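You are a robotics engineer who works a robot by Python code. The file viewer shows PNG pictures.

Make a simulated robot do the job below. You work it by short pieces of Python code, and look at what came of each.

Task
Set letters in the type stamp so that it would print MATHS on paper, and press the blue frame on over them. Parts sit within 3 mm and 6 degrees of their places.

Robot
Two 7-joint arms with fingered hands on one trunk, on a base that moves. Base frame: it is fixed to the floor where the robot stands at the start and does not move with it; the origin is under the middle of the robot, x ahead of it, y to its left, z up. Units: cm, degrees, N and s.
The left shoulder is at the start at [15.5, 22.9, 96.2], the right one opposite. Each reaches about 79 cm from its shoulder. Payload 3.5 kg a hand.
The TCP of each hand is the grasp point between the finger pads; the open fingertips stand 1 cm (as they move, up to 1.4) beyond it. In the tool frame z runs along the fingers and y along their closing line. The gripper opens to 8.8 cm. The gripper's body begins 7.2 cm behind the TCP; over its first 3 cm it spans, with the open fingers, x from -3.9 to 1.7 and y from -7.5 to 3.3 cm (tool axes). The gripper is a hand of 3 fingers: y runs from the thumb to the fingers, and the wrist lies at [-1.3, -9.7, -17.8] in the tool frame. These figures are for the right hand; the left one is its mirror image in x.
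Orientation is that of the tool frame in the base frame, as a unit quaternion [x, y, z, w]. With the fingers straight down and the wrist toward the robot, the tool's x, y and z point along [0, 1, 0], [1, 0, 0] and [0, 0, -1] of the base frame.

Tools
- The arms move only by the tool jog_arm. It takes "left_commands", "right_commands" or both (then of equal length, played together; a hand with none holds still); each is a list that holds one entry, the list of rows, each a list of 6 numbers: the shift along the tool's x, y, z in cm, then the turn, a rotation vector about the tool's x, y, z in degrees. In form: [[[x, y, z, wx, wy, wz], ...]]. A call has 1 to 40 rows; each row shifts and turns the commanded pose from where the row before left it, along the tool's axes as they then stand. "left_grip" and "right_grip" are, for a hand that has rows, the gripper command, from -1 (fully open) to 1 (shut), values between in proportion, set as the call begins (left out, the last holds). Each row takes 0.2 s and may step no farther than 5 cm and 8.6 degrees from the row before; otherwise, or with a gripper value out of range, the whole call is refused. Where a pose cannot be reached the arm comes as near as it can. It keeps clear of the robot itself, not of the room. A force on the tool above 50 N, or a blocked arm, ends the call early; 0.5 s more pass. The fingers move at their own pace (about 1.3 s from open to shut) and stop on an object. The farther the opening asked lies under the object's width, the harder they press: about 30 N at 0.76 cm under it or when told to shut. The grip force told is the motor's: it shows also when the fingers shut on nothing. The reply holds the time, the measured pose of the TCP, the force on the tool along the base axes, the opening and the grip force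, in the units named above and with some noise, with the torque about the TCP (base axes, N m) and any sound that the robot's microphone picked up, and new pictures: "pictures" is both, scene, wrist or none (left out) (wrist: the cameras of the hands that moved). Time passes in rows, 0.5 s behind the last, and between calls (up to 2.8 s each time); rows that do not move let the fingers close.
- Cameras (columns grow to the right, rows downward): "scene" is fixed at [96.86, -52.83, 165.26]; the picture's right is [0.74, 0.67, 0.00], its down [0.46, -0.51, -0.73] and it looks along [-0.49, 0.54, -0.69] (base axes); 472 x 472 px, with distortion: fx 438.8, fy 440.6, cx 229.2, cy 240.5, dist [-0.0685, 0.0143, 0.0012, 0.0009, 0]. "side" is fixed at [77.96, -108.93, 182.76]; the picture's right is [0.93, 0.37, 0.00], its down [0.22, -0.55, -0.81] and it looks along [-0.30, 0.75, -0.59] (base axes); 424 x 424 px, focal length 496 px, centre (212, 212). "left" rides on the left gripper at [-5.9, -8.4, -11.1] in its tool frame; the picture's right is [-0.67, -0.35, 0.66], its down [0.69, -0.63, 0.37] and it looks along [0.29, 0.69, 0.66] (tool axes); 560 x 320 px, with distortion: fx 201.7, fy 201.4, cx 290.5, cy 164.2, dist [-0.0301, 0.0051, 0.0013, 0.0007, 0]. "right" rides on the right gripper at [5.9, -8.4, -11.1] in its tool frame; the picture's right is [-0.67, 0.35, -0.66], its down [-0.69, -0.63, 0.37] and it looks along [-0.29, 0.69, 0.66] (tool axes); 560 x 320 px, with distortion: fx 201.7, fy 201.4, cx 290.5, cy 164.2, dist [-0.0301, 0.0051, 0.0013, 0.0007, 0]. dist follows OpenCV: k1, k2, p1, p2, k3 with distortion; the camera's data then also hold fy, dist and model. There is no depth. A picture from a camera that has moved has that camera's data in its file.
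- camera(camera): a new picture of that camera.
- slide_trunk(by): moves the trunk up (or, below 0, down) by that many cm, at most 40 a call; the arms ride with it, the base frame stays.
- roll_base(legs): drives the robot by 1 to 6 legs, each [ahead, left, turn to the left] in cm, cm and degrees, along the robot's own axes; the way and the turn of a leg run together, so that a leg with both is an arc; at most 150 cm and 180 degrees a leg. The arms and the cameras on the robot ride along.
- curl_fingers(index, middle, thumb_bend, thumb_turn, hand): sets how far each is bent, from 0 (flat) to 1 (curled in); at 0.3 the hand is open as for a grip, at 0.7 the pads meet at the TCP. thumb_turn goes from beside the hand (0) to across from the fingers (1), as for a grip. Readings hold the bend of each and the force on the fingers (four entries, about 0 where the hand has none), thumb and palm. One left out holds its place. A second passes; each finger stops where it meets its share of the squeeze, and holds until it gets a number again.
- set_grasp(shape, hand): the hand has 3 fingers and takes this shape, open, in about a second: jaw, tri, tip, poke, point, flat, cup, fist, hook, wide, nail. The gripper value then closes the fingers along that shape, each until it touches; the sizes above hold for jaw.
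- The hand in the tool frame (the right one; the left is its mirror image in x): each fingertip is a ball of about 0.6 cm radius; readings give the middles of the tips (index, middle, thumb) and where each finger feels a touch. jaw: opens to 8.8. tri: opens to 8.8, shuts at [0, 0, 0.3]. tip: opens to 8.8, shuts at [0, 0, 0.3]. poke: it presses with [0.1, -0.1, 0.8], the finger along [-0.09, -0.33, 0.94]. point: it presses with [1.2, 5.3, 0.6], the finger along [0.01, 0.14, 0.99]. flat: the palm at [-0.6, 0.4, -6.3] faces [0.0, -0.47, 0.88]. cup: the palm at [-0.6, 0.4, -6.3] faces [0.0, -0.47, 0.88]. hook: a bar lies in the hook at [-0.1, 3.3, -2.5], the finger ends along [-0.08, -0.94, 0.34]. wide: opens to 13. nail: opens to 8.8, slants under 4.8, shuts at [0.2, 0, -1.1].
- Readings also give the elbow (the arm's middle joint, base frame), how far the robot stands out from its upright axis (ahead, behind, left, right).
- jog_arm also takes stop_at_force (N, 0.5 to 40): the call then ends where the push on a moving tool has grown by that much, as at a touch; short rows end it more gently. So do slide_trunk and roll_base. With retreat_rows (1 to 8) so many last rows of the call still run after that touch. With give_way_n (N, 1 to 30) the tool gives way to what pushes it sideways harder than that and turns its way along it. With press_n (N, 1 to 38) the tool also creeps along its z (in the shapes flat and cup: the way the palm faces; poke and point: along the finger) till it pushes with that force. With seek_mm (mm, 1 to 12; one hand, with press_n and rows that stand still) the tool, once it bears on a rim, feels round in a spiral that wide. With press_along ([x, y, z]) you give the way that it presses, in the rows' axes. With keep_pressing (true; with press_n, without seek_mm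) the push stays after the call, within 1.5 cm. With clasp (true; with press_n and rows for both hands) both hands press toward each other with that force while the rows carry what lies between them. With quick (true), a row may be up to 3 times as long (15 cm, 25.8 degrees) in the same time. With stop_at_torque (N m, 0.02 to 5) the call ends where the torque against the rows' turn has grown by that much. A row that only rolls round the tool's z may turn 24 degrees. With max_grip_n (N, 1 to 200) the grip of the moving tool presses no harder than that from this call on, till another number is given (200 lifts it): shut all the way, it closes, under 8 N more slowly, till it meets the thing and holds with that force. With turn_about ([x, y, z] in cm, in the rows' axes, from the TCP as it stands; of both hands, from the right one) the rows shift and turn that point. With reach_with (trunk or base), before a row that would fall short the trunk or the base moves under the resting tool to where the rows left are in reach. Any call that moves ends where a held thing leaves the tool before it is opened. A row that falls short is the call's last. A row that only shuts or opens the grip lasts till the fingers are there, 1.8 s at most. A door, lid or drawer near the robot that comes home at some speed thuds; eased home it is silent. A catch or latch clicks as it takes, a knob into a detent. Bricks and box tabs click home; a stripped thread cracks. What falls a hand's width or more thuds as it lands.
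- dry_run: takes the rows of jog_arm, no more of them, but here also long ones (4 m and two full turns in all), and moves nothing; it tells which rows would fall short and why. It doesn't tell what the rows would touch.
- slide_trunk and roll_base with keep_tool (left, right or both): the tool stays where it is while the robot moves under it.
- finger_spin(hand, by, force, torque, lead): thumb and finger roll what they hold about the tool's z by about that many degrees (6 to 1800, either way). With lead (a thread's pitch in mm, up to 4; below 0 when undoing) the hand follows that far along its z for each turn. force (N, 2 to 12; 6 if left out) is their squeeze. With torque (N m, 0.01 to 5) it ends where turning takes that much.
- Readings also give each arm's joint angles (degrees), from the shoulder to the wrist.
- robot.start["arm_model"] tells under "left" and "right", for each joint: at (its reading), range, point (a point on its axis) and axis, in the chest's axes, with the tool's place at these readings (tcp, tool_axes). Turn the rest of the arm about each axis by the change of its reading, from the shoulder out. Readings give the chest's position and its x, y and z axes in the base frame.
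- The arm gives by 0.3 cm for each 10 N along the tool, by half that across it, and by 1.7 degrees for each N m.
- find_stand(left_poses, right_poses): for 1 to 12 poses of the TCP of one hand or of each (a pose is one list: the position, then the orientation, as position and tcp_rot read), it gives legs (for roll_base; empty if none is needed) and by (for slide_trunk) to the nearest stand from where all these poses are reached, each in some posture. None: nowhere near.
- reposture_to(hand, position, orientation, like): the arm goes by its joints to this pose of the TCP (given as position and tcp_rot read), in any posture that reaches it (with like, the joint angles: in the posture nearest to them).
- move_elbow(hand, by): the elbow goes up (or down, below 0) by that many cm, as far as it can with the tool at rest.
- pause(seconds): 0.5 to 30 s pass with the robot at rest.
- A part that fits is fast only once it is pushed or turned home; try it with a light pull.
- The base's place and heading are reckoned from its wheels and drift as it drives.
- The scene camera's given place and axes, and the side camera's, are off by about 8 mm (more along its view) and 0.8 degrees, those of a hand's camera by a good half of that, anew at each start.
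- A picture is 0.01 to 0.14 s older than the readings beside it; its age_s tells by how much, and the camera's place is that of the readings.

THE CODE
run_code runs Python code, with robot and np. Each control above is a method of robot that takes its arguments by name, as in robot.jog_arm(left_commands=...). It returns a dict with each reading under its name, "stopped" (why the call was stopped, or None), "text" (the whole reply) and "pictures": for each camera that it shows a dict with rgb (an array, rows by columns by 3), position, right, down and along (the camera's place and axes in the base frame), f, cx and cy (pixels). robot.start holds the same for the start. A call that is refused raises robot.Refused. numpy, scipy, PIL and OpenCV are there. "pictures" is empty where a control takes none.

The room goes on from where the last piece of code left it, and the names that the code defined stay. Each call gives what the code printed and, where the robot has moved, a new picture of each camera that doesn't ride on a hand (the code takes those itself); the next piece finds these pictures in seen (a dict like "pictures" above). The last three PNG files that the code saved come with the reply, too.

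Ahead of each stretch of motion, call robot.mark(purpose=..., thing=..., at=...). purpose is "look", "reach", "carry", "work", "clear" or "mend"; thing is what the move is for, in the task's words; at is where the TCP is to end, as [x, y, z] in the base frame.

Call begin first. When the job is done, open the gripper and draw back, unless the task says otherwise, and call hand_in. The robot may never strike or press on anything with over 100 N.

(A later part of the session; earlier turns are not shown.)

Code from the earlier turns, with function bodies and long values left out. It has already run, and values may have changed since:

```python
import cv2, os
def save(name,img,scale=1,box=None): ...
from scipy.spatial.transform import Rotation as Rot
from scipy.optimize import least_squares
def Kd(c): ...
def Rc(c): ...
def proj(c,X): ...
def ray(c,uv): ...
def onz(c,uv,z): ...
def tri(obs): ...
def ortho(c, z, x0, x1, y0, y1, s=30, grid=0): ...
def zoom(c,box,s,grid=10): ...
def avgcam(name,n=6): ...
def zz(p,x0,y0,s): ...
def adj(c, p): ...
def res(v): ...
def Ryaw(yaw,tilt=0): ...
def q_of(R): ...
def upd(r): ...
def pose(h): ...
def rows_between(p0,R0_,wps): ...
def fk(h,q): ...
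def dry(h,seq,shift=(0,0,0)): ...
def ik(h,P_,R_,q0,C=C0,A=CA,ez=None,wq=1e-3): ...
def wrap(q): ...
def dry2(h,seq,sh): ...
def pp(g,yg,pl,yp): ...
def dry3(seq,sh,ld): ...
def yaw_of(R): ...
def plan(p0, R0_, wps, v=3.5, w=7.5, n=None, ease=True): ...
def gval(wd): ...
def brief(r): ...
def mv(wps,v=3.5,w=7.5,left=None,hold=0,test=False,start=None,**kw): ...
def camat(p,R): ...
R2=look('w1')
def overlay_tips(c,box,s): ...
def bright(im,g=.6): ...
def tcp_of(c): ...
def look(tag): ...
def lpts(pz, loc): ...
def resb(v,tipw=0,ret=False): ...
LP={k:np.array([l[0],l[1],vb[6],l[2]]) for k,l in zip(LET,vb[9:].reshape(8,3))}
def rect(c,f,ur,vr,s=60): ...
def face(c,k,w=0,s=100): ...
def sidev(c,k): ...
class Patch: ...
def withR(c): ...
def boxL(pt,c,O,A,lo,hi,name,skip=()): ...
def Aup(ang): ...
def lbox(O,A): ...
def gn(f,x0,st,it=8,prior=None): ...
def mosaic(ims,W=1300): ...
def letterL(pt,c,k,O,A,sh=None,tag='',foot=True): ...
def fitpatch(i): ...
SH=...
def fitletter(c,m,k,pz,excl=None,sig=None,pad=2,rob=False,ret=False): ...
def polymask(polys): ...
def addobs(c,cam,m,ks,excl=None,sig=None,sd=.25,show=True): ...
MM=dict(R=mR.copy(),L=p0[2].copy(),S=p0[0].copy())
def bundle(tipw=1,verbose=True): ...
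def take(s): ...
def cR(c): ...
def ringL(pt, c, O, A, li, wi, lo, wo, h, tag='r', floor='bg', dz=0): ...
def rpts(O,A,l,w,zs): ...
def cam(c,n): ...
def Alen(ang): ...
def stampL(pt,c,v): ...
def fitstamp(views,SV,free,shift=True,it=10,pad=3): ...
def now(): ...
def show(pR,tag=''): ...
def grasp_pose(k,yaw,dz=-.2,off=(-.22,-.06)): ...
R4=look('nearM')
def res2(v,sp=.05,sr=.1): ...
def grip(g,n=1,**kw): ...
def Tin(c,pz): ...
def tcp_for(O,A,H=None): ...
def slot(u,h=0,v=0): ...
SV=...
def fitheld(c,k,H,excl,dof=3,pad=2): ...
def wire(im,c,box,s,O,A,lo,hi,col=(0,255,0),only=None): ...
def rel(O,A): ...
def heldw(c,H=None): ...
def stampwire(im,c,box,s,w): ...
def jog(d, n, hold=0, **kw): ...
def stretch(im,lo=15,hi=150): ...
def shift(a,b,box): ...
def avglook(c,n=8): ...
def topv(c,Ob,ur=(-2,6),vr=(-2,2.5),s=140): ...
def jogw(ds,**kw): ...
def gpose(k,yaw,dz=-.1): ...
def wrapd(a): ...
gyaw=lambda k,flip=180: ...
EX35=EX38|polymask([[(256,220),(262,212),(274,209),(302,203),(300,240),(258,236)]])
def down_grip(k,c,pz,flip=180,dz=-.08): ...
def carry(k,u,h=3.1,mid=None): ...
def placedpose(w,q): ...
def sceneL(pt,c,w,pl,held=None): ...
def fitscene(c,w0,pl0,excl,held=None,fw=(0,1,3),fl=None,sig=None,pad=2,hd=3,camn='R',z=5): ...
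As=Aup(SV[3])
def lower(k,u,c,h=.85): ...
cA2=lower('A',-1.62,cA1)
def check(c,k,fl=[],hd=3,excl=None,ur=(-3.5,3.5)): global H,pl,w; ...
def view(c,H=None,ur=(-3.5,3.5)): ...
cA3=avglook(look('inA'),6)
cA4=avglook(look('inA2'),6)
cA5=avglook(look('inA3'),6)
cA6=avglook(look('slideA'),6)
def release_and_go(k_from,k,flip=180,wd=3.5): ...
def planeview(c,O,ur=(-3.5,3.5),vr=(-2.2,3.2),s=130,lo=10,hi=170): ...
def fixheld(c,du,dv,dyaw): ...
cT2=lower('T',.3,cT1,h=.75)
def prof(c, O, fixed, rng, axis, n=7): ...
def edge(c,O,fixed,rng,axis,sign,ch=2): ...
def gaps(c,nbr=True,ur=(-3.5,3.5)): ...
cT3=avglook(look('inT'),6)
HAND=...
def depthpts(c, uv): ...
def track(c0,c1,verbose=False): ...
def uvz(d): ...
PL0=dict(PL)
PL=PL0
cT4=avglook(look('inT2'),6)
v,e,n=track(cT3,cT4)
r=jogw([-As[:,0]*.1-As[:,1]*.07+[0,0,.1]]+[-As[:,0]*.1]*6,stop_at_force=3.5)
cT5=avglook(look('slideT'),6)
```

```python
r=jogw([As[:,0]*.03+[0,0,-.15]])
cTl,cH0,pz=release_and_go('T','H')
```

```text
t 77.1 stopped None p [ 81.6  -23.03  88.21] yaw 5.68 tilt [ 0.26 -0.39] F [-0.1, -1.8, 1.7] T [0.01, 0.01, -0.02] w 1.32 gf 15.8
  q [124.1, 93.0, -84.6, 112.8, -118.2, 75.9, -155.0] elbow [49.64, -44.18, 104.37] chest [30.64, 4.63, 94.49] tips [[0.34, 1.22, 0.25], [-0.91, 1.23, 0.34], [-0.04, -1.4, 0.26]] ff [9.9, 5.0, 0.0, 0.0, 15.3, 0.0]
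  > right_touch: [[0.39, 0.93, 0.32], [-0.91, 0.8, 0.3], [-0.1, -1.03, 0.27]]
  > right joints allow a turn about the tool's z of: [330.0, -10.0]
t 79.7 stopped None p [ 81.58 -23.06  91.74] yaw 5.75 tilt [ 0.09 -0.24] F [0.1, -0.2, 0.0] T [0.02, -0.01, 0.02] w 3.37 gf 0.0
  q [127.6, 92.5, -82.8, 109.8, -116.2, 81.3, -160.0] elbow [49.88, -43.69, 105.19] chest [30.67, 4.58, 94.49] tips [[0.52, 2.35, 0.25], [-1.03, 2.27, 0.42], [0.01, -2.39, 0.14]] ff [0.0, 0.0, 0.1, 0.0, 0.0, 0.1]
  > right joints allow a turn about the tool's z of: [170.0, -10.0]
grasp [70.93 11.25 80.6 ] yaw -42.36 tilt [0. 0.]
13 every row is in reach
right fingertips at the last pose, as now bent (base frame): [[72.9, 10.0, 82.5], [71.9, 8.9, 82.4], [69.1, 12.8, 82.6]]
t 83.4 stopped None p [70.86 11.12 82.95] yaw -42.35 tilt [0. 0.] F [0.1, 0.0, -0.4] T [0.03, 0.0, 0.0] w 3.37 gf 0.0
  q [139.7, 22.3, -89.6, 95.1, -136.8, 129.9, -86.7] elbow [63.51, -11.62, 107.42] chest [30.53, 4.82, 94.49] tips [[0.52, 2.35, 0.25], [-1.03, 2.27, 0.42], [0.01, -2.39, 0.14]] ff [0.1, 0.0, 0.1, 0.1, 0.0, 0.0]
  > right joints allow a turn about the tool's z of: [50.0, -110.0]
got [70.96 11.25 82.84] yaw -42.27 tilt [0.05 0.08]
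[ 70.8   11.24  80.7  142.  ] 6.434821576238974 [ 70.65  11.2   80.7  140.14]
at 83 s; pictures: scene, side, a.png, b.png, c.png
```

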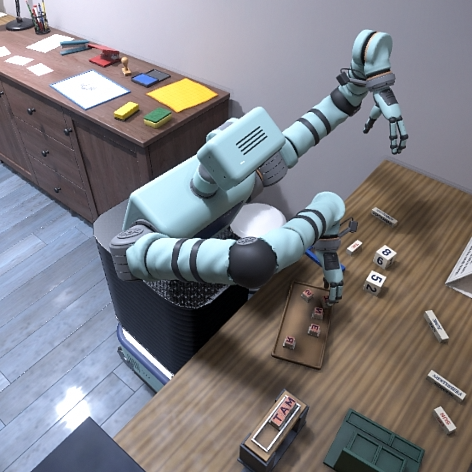

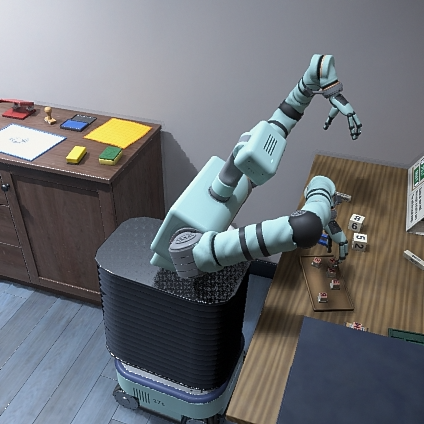

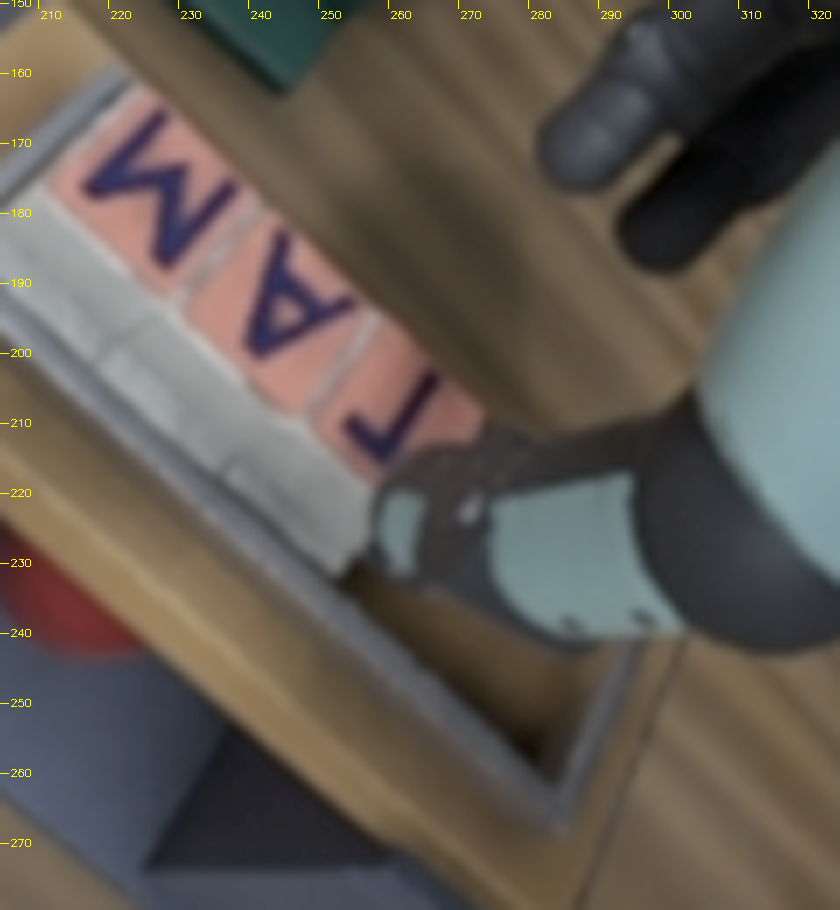

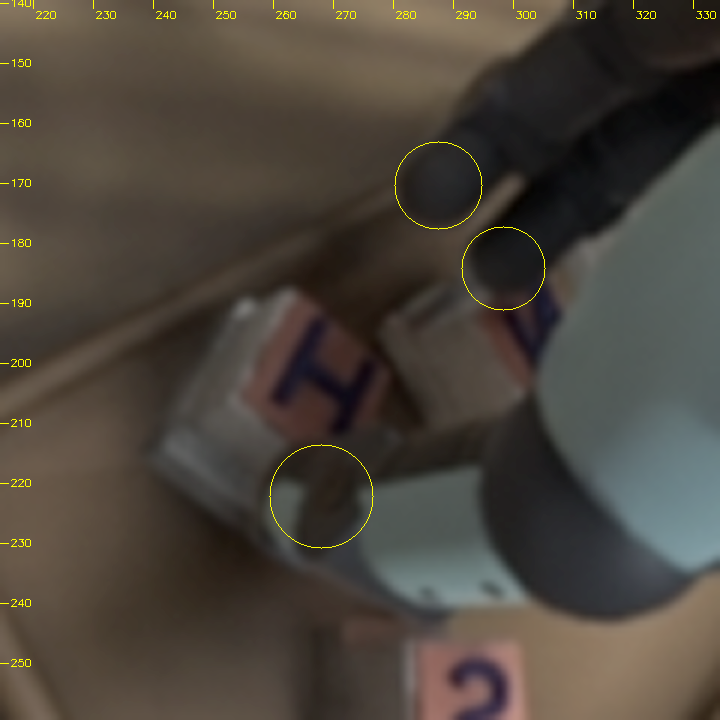

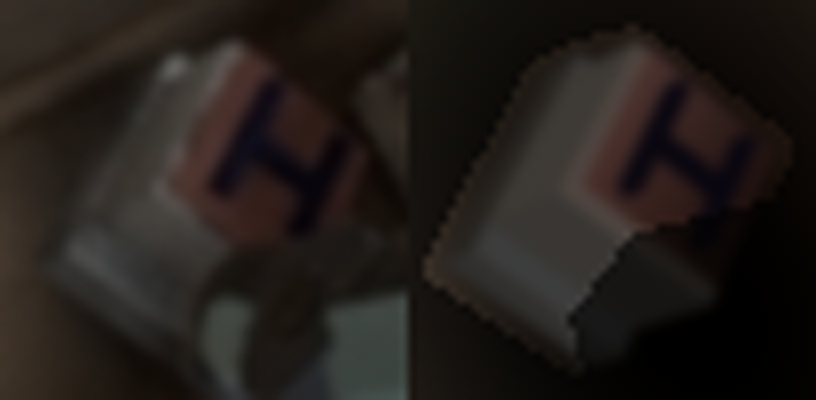

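```python
def glyph(c,k,pz):
    im=rect(cR(c),lambda U,V:lpts(pz,np.c_[U,V,0*U+.3]),(-1.2,1.2),(-1.2,1.2),110).astype(float); im=(im/np.percentile(im,97)*230).clip(0,255).astype(np.uint8)
    return np.vstack([im,im[::-1,::-1]])
g=[]
for c,k in((cH0,'H'),(R2,'H'),(cH0,'S'),(R2,'S'),(R4,'S')):
    q,_,_=fitletter(c,MM['R'],k,LP[k],EX35); g.append(glyph(c,k,q)); print(k,q.round(2))
save('g.png',np.hstack(g))
```

```text
H [ 70.8   11.24  80.7  142.  ]
H [ 70.56  11.23  80.7  142.11]
S [ 66.35   9.63  80.7  167.25]
S [ 66.12   9.63  80.7  170.48]
S [ 66.28   9.6   80.7  170.95]
at 83 s; pictures: g.png
```

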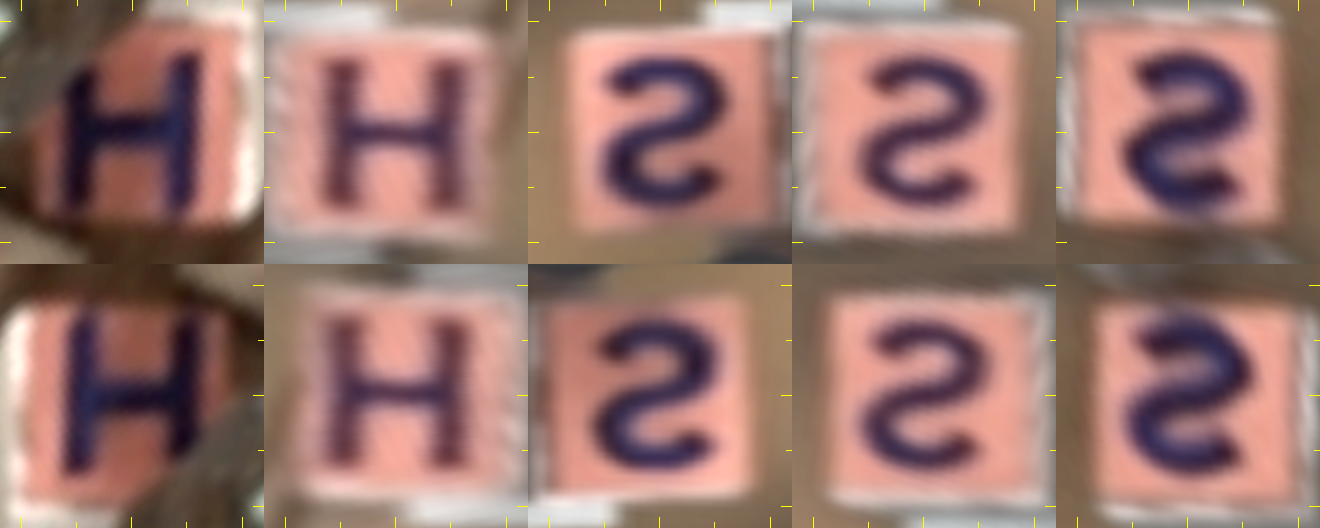

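```python
pz[3]=141
cH,HELD=down_grip('H',cH0,pz,dz=-.12)
```

```text
grasp [71.07 11.29 80.58] yaw -41.50 tilt [0. 0.]
t 84.7 stopped None p [70.9  11.02 80.55] yaw -41.23 tilt [0. 0.] F [0.3, 0.8, -0.6] T [0.0, 0.0, -0.04] w 3.37 gf 0.0
  q [137.2, 21.5, -90.7, 96.1, -138.1, 127.8, -84.6] elbow [64.17, -11.23, 105.9] chest [30.54, 4.82, 94.48] tips [[0.52, 2.35, 0.25], [-1.03, 2.27, 0.42], [0.01, -2.39, 0.14]] ff [0.0, 0.0, 0.0, 0.1, 0.1, 0.0]
  > right joints allow a turn about the tool's z of: [50.0, -110.0]
got [70.72 11.01 80.62] yaw -41.31 tilt [-0.04 -0.06]
[ 70.52  11.03  80.7  140.77] in tool [-0.11 -0.16 -0.08]
t 86.2 stopped None p [70.89 11.02 80.58] yaw -41.23 tilt [0. 0.] F [-1.4, 0.0, -0.8] T [-0.01, -0.02, -0.05] w 1.39 gf 10.0
  q [137.2, 21.5, -90.6, 96.1, -138.0, 127.9, -84.6] elbow [64.17, -11.23, 105.9] chest [30.52, 4.83, 94.49] tips [[0.49, 1.34, 0.26], [-0.99, 1.18, 0.42], [0.06, -1.41, 0.19]] ff [4.7, 4.2, 0.0, 0.1, 9.0, 0.0]
  > left_mean force: [-0.17, -0.15, 0.0]
  > right_mean force: [-0.17, -0.02, 0.19]
  > right_touch: [[0.48, 0.94, 0.3], [-0.93, 0.78, 0.36], [0.02, -1.05, 0.35]]
  > right joints allow a turn about the tool's z of: [50.0, -110.0]
got [70.72 11.02 80.65] yaw -41.34 tilt [-0.07 -0.06]
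[ 70.61  10.9   80.7  135.21] 4.1 in tool [-0.16 -0.   -0.05] rel yaw -3.5
at 86 s; pictures: scene, side, a.png, b.png
```

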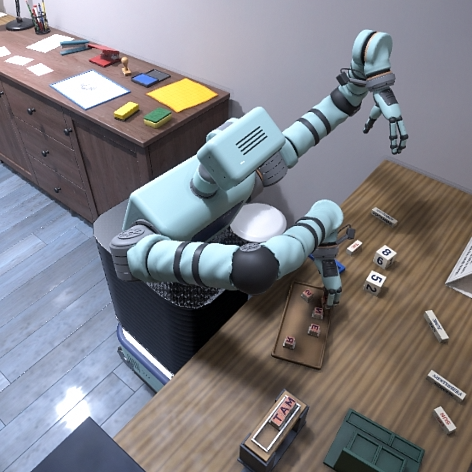

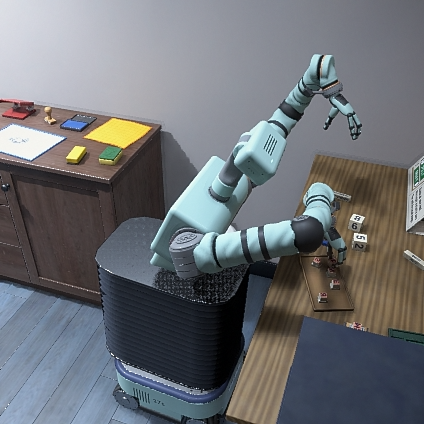

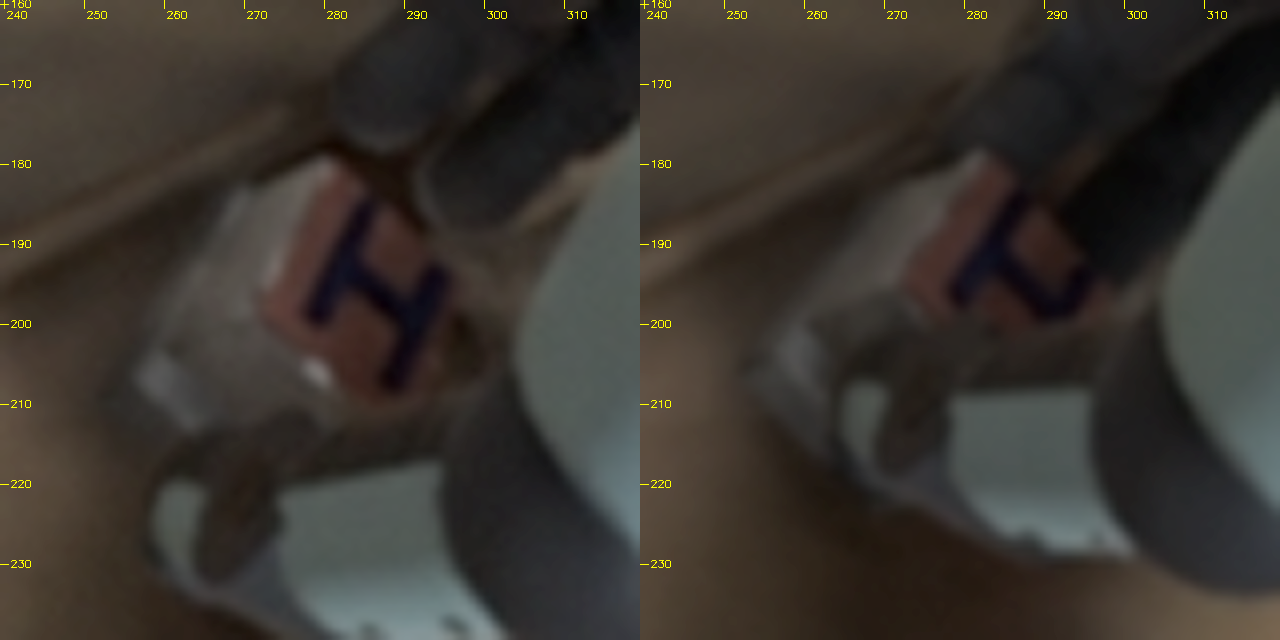

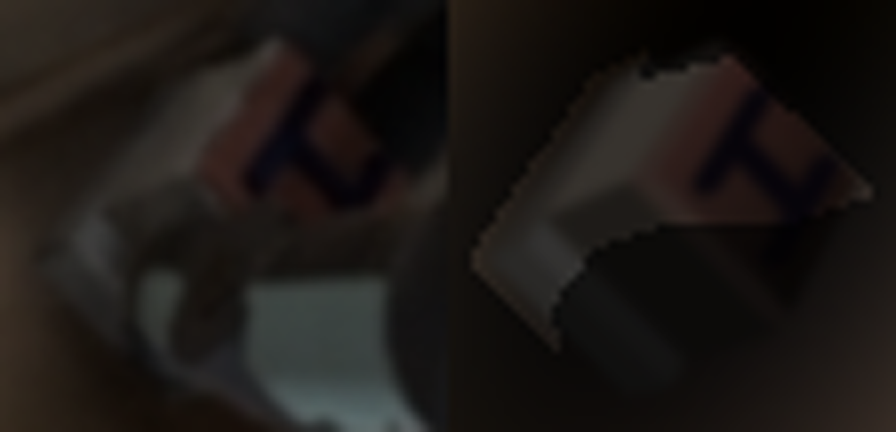

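```python
PL={'M':np.array([-4.03,-.04,0]),'A':np.array([-2.05,0,0.]),'T':np.array([-.07,0,0.])}
HELD=(np.array([-.16,-.08,-.09]),Rot.from_euler('z',2.5,degrees=True).as_matrix()@HELD[1])
cH1=carry('H',2.3,h=2.9)
def hoverview(c):
    O,A=heldw(c); print('model vs pocket',rel(O,A))
    save('a.png',planeview(c,O-A[:,2]*SH[2],(-2,2),(-2,2),200)); save('b.png',planeview(c,SV[:3],(-6,6),(-2.5,3),105)); gaps(c,False)
hoverview(cH1)
```

```text
hover [ 81.47 -25.73  91.17] yaw 8.75 tilt [-0.   -0.09]
14 every row is in reach
right fingertips at the last pose, as now bent (base frame): [[82.9, -24.8, 90.8], [83.0, -26.2, 90.7], [80.3, -25.6, 90.9]]
t 90.2 stopped None p [ 81.83 -25.44  90.92] yaw 8.44 tilt [-0.05 -0.41] F [0.4, 0.3, 0.3] T [-0.04, -0.01, 0.0] w 1.4 gf 10.0
  q [125.4, 95.0, -83.0, 107.9, -112.6, 77.8, -166.3] elbow [48.99, -44.32, 104.86] chest [30.64, 4.71, 94.72] tips [[0.49, 1.34, 0.26], [-0.95, 1.25, 0.3], [0.0, -1.37, 0.3]] ff [4.7, 5.5, 0.0, 0.0, 10.2, 0.0]
  > right_touch: [[0.56, 0.93, 0.33], [-0.9, 0.83, 0.32], [0.03, -1.0, 0.23]]
  > right joints allow a turn about the tool's z of: [170.0, 0.0]
got [ 81.71 -25.43  91.05] yaw 8.34 tilt [ 0.05 -0.53]
model vs pocket (array([2.02, 0.26, 2.78]), -0.4)
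height 2.18 (reading 2.05) foot edge -1.39 -1.37 yaw 0.5 left -0.98 | rim -1.55
at 90 s; pictures: scene, side, a.png, b.png
```

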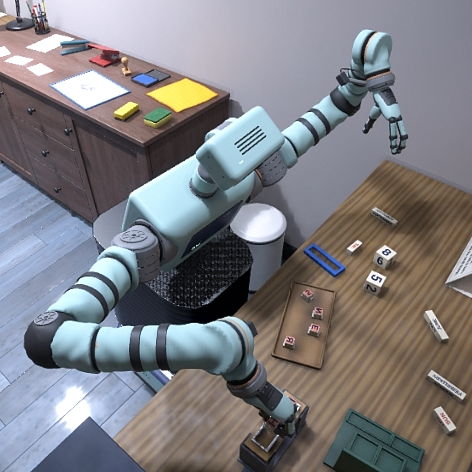

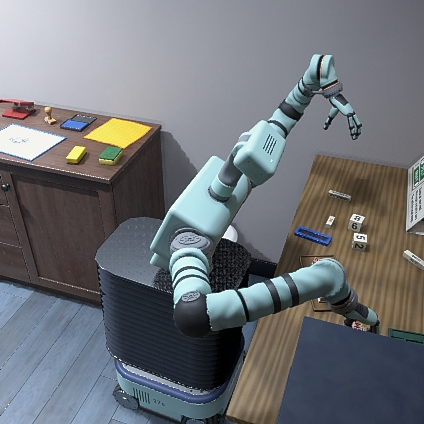

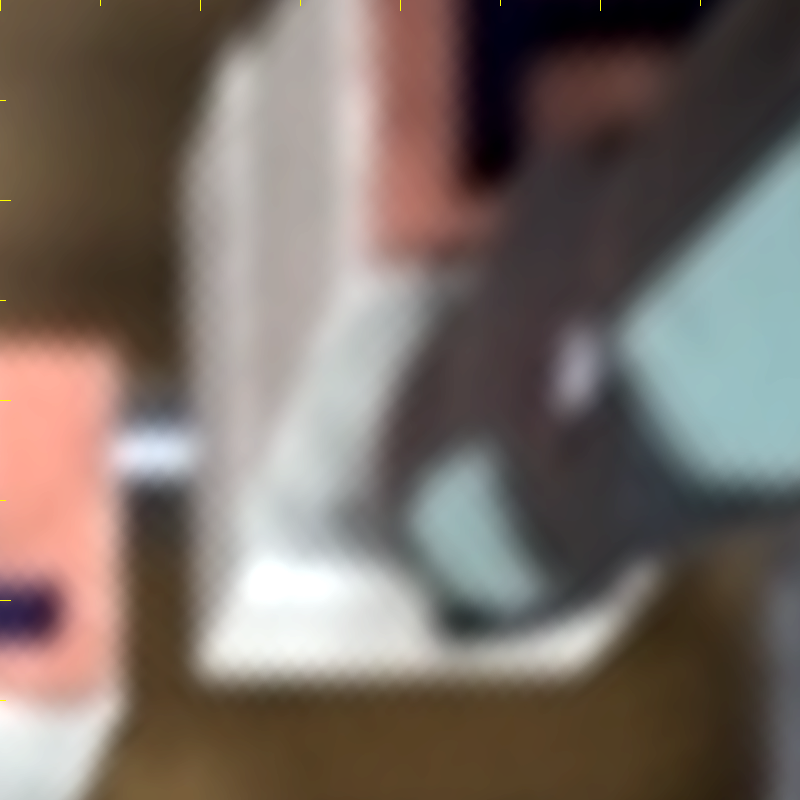

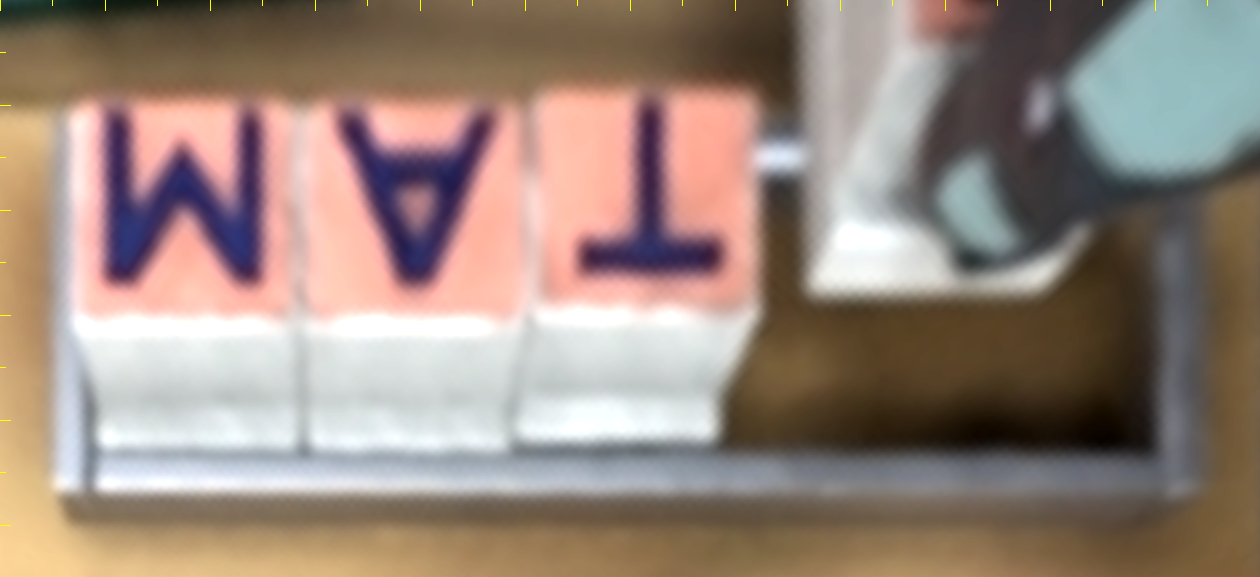

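```python
HELD=fixheld(cH1,-.02,-.13,.8)
U,V=As[:,0],As[:,1]; Z=np.array([0,0,1.])
r=jogw([U*.2-V*.1-Z*.4,U*.03-V*.02-Z*.8,-Z*.72,np.zeros(3)],stop_at_force=3)
cH2=avglook(look('nearH'),6); show(cH2['tcp'],'got'); save('a.png',gaps(cH2))
v,e,n=track(cH1,cH2); print('pictures',uvz(cH2['tcp'][0]+v[:3]-cH1['tcp'][0]),v[3:].round(2),e)
```

```text
t 91.4 stopped None p [ 81.65 -25.65  89.21] yaw 8.44 tilt [-0.05 -0.41] F [-0.2, -0.1, 0.2] T [-0.02, -0.01, -0.05] w 1.4 gf 10.0
  q [123.1, 95.9, -83.3, 109.8, -113.3, 74.9, -164.1] elbow [48.52, -44.95, 104.33] chest [30.64, 4.71, 94.72] tips [[0.49, 1.34, 0.26], [-0.95, 1.25, 0.3], [0.0, -1.37, 0.3]] ff [4.8, 5.5, 0.1, 0.0, 10.2, 0.1]
  > right_touch: [[0.5, 0.9, 0.26], [-0.96, 0.73, 0.24], [0.04, -1.02, 0.29]]
  > right joints allow a turn about the tool's z of: [340.0, 0.0]
got [ 81.55 -25.68  89.17] yaw 8.30 tilt [ 0.02 -0.45]
height 0.30 (reading 0.34) foot edge -1.26 -1.25 yaw 0.2 left -0.98 | rim -1.26 neighbour -1.35
pictures [ 0.14 -0.24 -1.75] [-0.15 -0.03  0.04] 0.35720111023182005
at 91 s; pictures: scene, side, a.png
```

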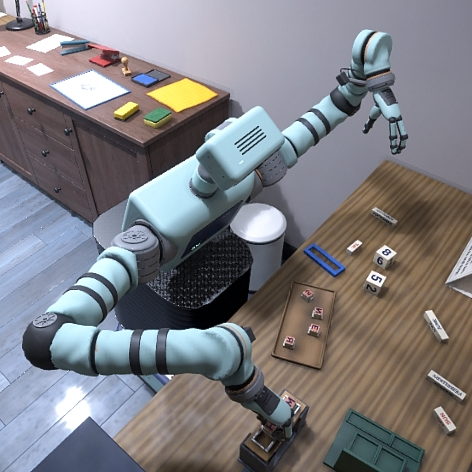

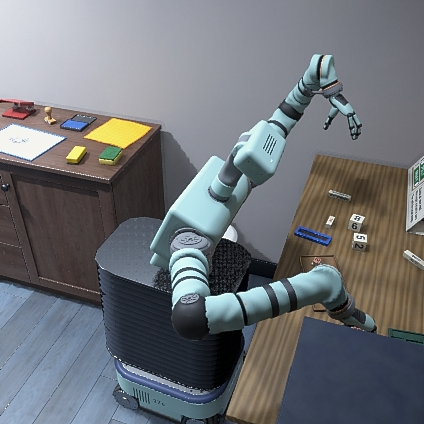

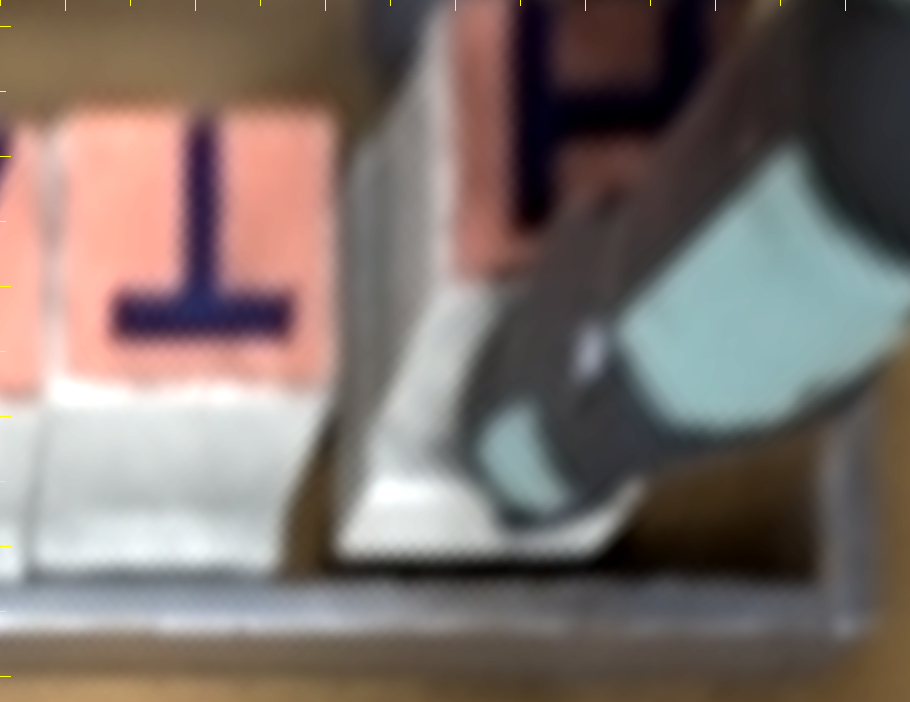

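```python
r=upd(robot.jog_arm(right_commands=[[[0.]*6]*9],press_n=4)); brief(r)
cH3=avglook(look('inH'),6); show(cH3['tcp'],'got'); save('a.png',view(cH3))
v,e,n=track(cH2,cH3); print('pictures',uvz(cH3['tcp'][0]+v[:3]-cH2['tcp'][0]),v[3:].round(2),e)
```

```text
t 93.5 stopped None p [ 81.5  -25.68  88.16] yaw 8.44 tilt [-0.05 -0.41] F [1.0, -0.1, 2.1] T [-0.01, 0.01, 0.02] w 1.49 gf 9.8
  q [121.7, 96.1, -83.6, 110.6, -113.8, 73.2, -162.8] elbow [48.65, -44.84, 104.08] chest [30.63, 4.72, 94.73] tips [[0.49, 1.34, 0.26], [-0.88, 1.1, 0.3], [0.04, -1.49, 0.28]] ff [4.9, 6.3, 0.0, 0.1, 9.8, 0.0]
  > left_mean force: [0.03, 0.09, -0.04]
  > right_mean force: [0.47, 0.0, 0.14]
  > right_touch: [[0.52, 0.84, 0.29], [-0.74, 0.79, 0.29], [0.03, -1.14, 0.32]]
  > right joints allow a turn about the tool's z of: [340.0, 0.0]
got [ 81.56 -25.6   88.15] yaw 8.32 tilt [ 0.07 -0.59]
foot over rim -0.72 u,v [ 2.17 -0.03]
pictures [-0.01 -0.01 -1.06] [ 0.11  0.11 -0.  ] 0.28383319855700506
at 93 s; pictures: scene, side, a.png
```

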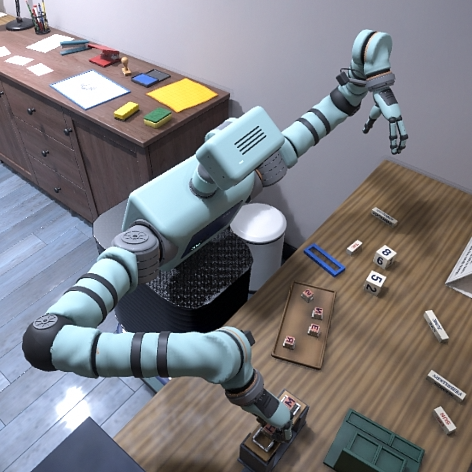

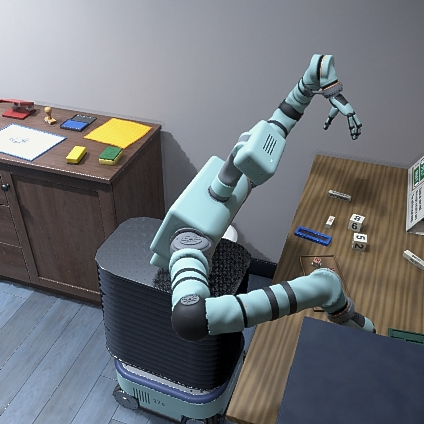

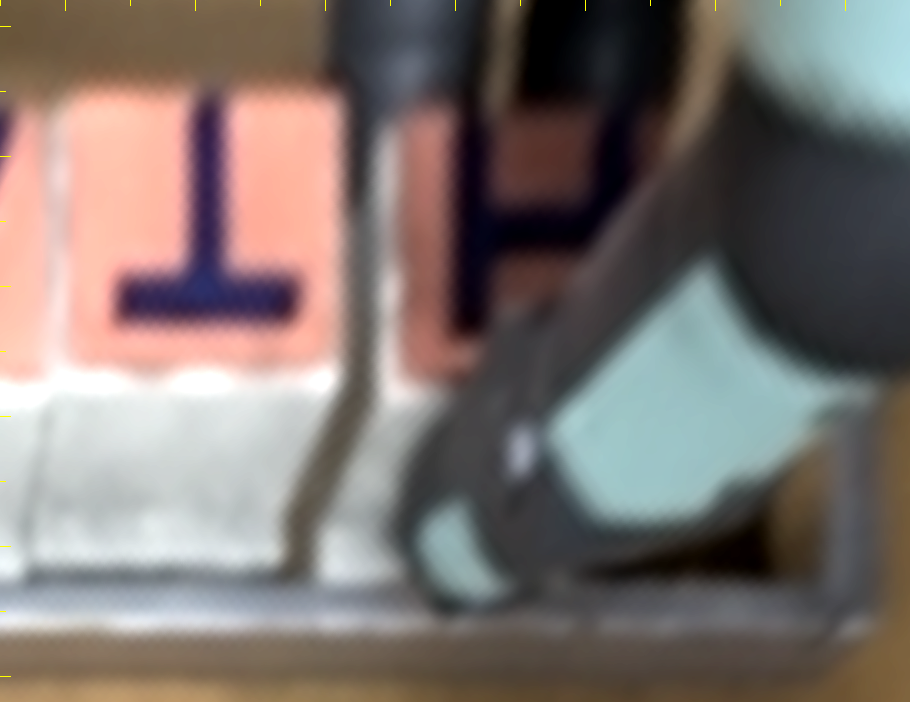

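```python
r=jogw([-U*.1+V*.05+Z*.07]+[-U*.1]*5,stop_at_force=3.5)
cH4=avglook(look('slideH'),6); show(cH4['tcp'],'got'); save('a.png',view(cH4,ur=(-4,3.6)))
```

```text
t 95.3 stopped stopped in row 6 (right hand): the force on the tool changed by as much as was asked; the commanded pose now lies on the row's line, as far along as the tool got p [ 81.63 -25.28  88.24] yaw 8.35 tilt [-0.05 -0.41] F [0.4, -2.1, -0.5] T [0.0, 0.01, -0.04] w 1.5 gf 10.0
  q [121.8, 95.6, -83.4, 110.7, -114.1, 73.6, -162.3] elbow [48.39, -44.82, 104.1] chest [30.64, 4.68, 94.72] tips [[0.52, 1.24, 0.33], [-0.88, 1.1, 0.3], [-0.04, -1.48, 0.3]] ff [4.8, 5.6, 0.0, 0.1, 9.9, 0.1]
  > right_touch: [[0.5, 0.86, 0.34], [-0.89, 0.71, 0.35], [0.01, -1.09, 0.25]]
  > right joints allow a turn about the tool's z of: [340.0, 0.0]
  > stopped in row 6 (right hand): the force on the tool changed by as much as was asked; the commanded pose now lies on the row's line, as far along as the tool got
got [ 81.57 -25.31  88.19] yaw 8.31 tilt [ 0.04 -0.44]
foot over rim -0.68 u,v [ 1.88 -0.01]
at 95 s; pictures: scene, side, a.png
```

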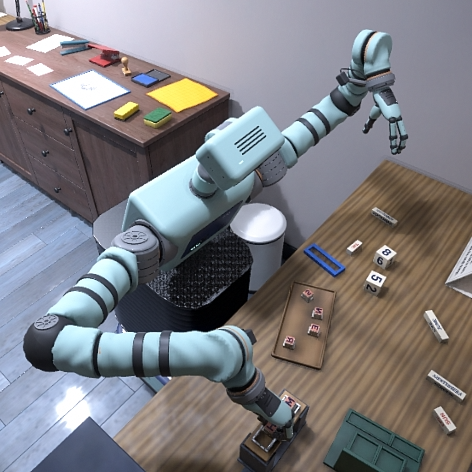

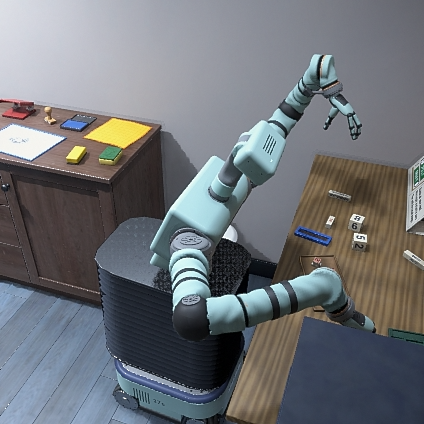

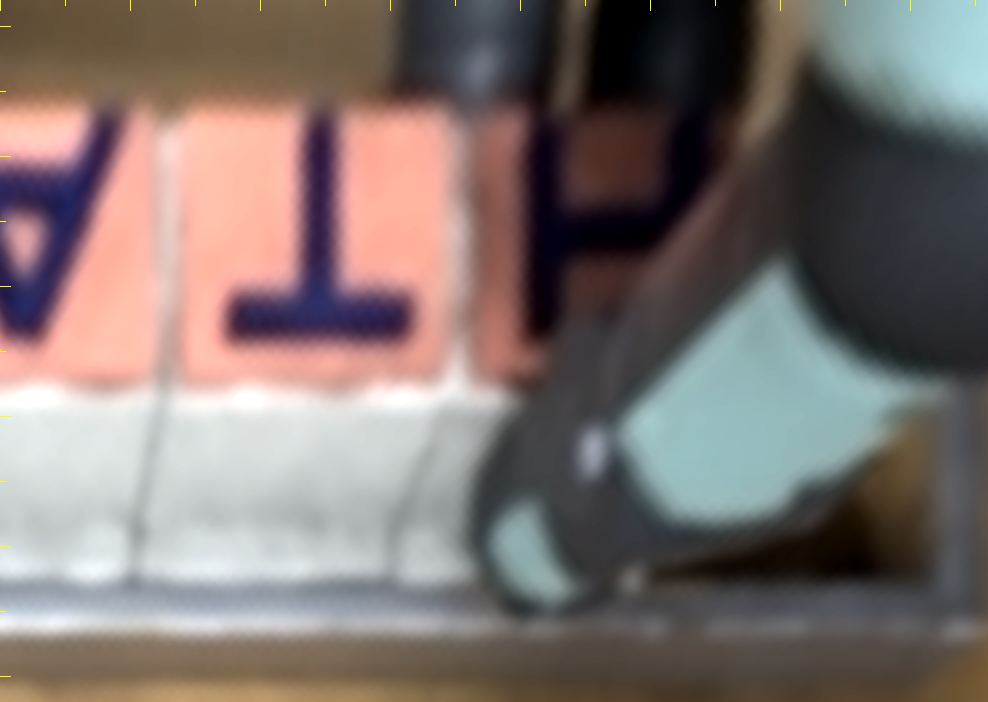

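```python
gyaw=lambda k,flip=180: wrapd(LP[k][3]+flip)
cHl,cS0,pz=release_and_go('H','S')
save('d.png',cS0['rgb'],2)
```

```text
t 98.1 stopped None p [ 81.7  -25.25  91.49] yaw 8.92 tilt [-0.4  -0.11] F [-1.0, -0.1, 0.2] T [0.01, 0.02, 0.02] w 3.4 gf 0.1
  q [125.1, 95.0, -81.3, 107.3, -111.8, 79.2, -167.9] elbow [48.58, -44.3, 104.88] chest [30.64, 4.71, 94.72] tips [[0.49, 2.3, 0.33], [-0.94, 2.33, 0.3], [-0.03, -2.43, 0.29]] ff [0.0, 0.0, 0.0, 0.1, 0.0, 0.0]
  > right joints allow a turn about the tool's z of: [170.0, 0.0]
grasp [66.42  9.8  80.6 ] yaw -9.88 tilt [0. 0.]
13 every row is in reach
right fingertips at the last pose, as now bent (base frame): [[68.9, 9.9, 82.4], [68.6, 8.6, 82.4], [64.2, 10.2, 82.4]]
t 101.9 stopped None p [66.39 10.   82.62] yaw -9.82 tilt [ 0.06 -0.25] F [0.5, 0.1, 0.6] T [-0.02, -0.02, 0.01] w 3.4 gf 0.2
  q [138.3, 31.6, -86.4, 117.9, -139.4, 114.9, -92.8] elbow [63.85, -16.18, 108.6] chest [30.69, 4.74, 94.72] tips [[0.49, 2.3, 0.33], [-0.94, 2.33, 0.3], [-0.03, -2.43, 0.29]] ff [0.0, 0.1, 0.0, 0.0, 0.1, 0.0]
  > right joints allow a turn about the tool's z of: [290.0, -80.0]
got [66.4  10.14 82.63] yaw -9.93 tilt [ 0.26 -0.18]
[ 66.18   9.74  80.7  172.12] 4.558713288943435 [ 66.21   9.61  80.7  170.12]
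at 102 s; pictures: scene, side, b.png, c.png, d.png
```

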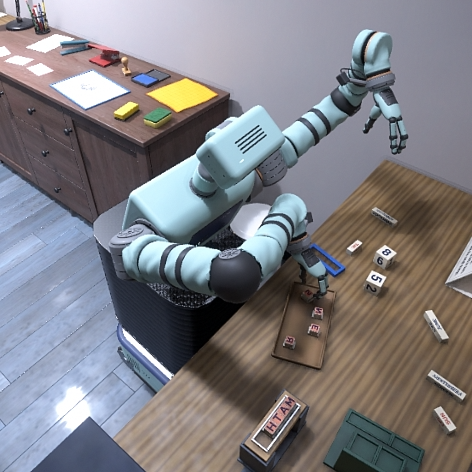

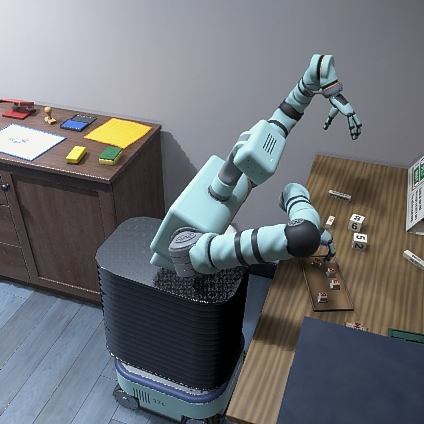

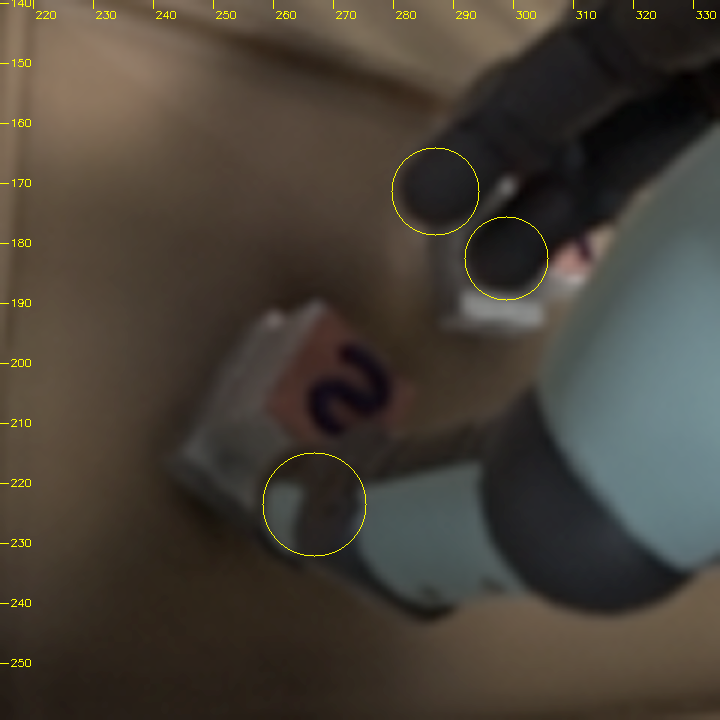

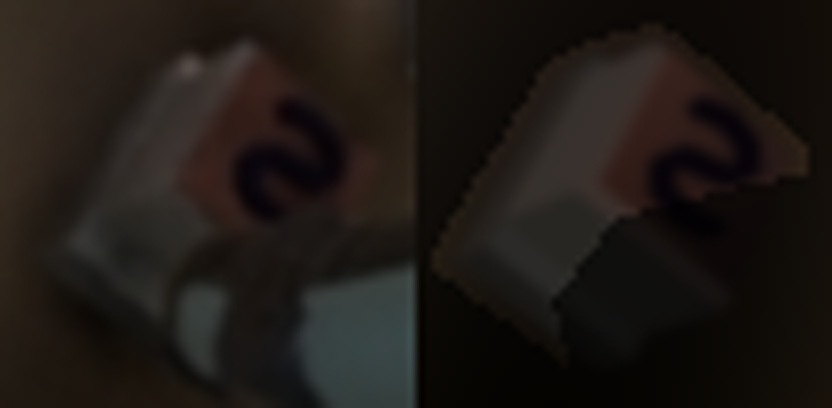

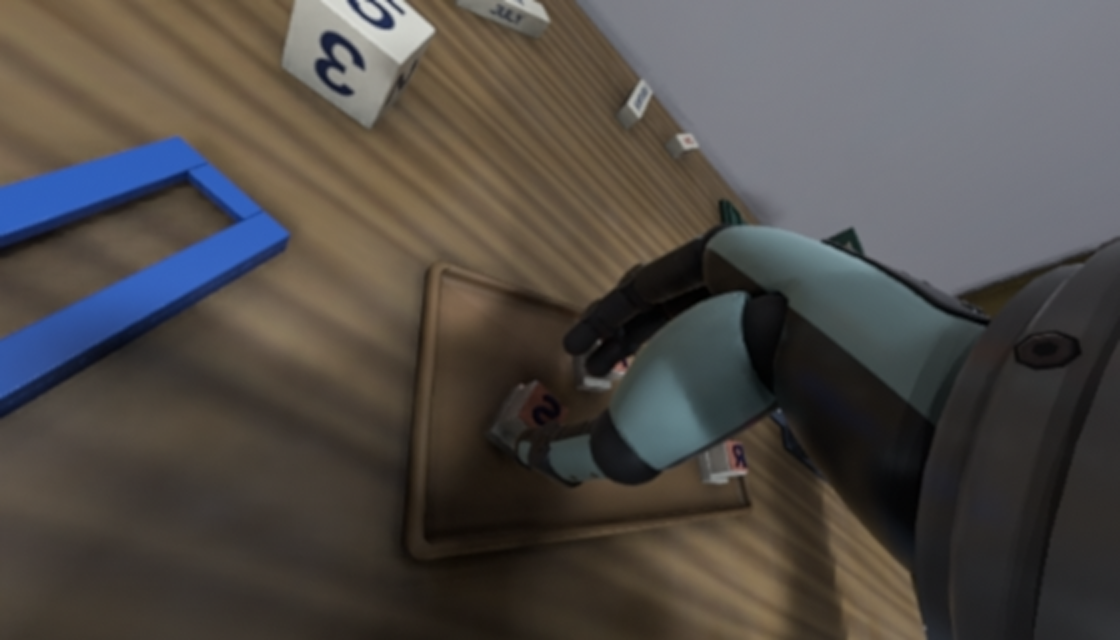

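```python
pz[3]=170.5
cS,HELD=down_grip('S',cS0,pz,dz=-.12)
```

```text
grasp [66.39  9.93 80.58] yaw -9.50 tilt [0. 0.]
t 103.3 stopped None p [66.42  9.67 80.64] yaw -9.49 tilt [-0.07  0.09] F [-0.4, 0.5, 0.5] T [0.01, 0.01, 0.03] w 3.4 gf 0.0
  q [136.0, 31.4, -87.9, 119.3, -141.3, 113.3, -90.6] elbow [64.46, -16.44, 107.03] chest [30.69, 4.75, 94.72] tips [[0.49, 2.3, 0.33], [-0.94, 2.33, 0.3], [-0.03, -2.43, 0.29]] ff [0.0, 0.0, 0.0, 0.1, 0.0, 0.0]
  > right joints allow a turn about the tool's z of: [290.0, -80.0]
got [66.38  9.8  80.58] yaw -9.42 tilt [-0.18  0.04]
[ 66.14   9.78  80.7  170.11] in tool [-0.05 -0.23 -0.12]
t 104.8 stopped None p [66.42  9.66 80.65] yaw -9.49 tilt [-0.07  0.09] F [-0.3, 0.3, -0.6] T [0.01, 0.0, 0.0] w 1.66 gf 9.9
  q [136.0, 31.4, -87.9, 119.3, -141.4, 113.3, -90.6] elbow [64.46, -16.44, 107.03] chest [30.69, 4.74, 94.72] tips [[0.48, 1.33, 0.3], [-0.98, 1.41, 0.32], [0.0, -1.3, 0.2]] ff [5.2, 3.3, 0.0, 0.0, 8.5, 0.0]
  > left_mean force: [0.02, -0.03, -0.16]
  > right_mean force: [0.15, 0.08, 0.2]
  > right_touch: [[0.52, 1.03, 0.29], [-0.85, 1.0, 0.35], [0.04, -0.93, 0.16]]
  > right joints allow a turn about the tool's z of: [290.0, -80.0]
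got [66.38  9.79 80.59] yaw -9.44 tilt [-0.17  0.05]
[ 66.4    9.61  80.7  170.21] 4.1 in tool [-0.18  0.05 -0.11] rel yaw -0.4
at 105 s; pictures: scene, side, a.png, b.png
```

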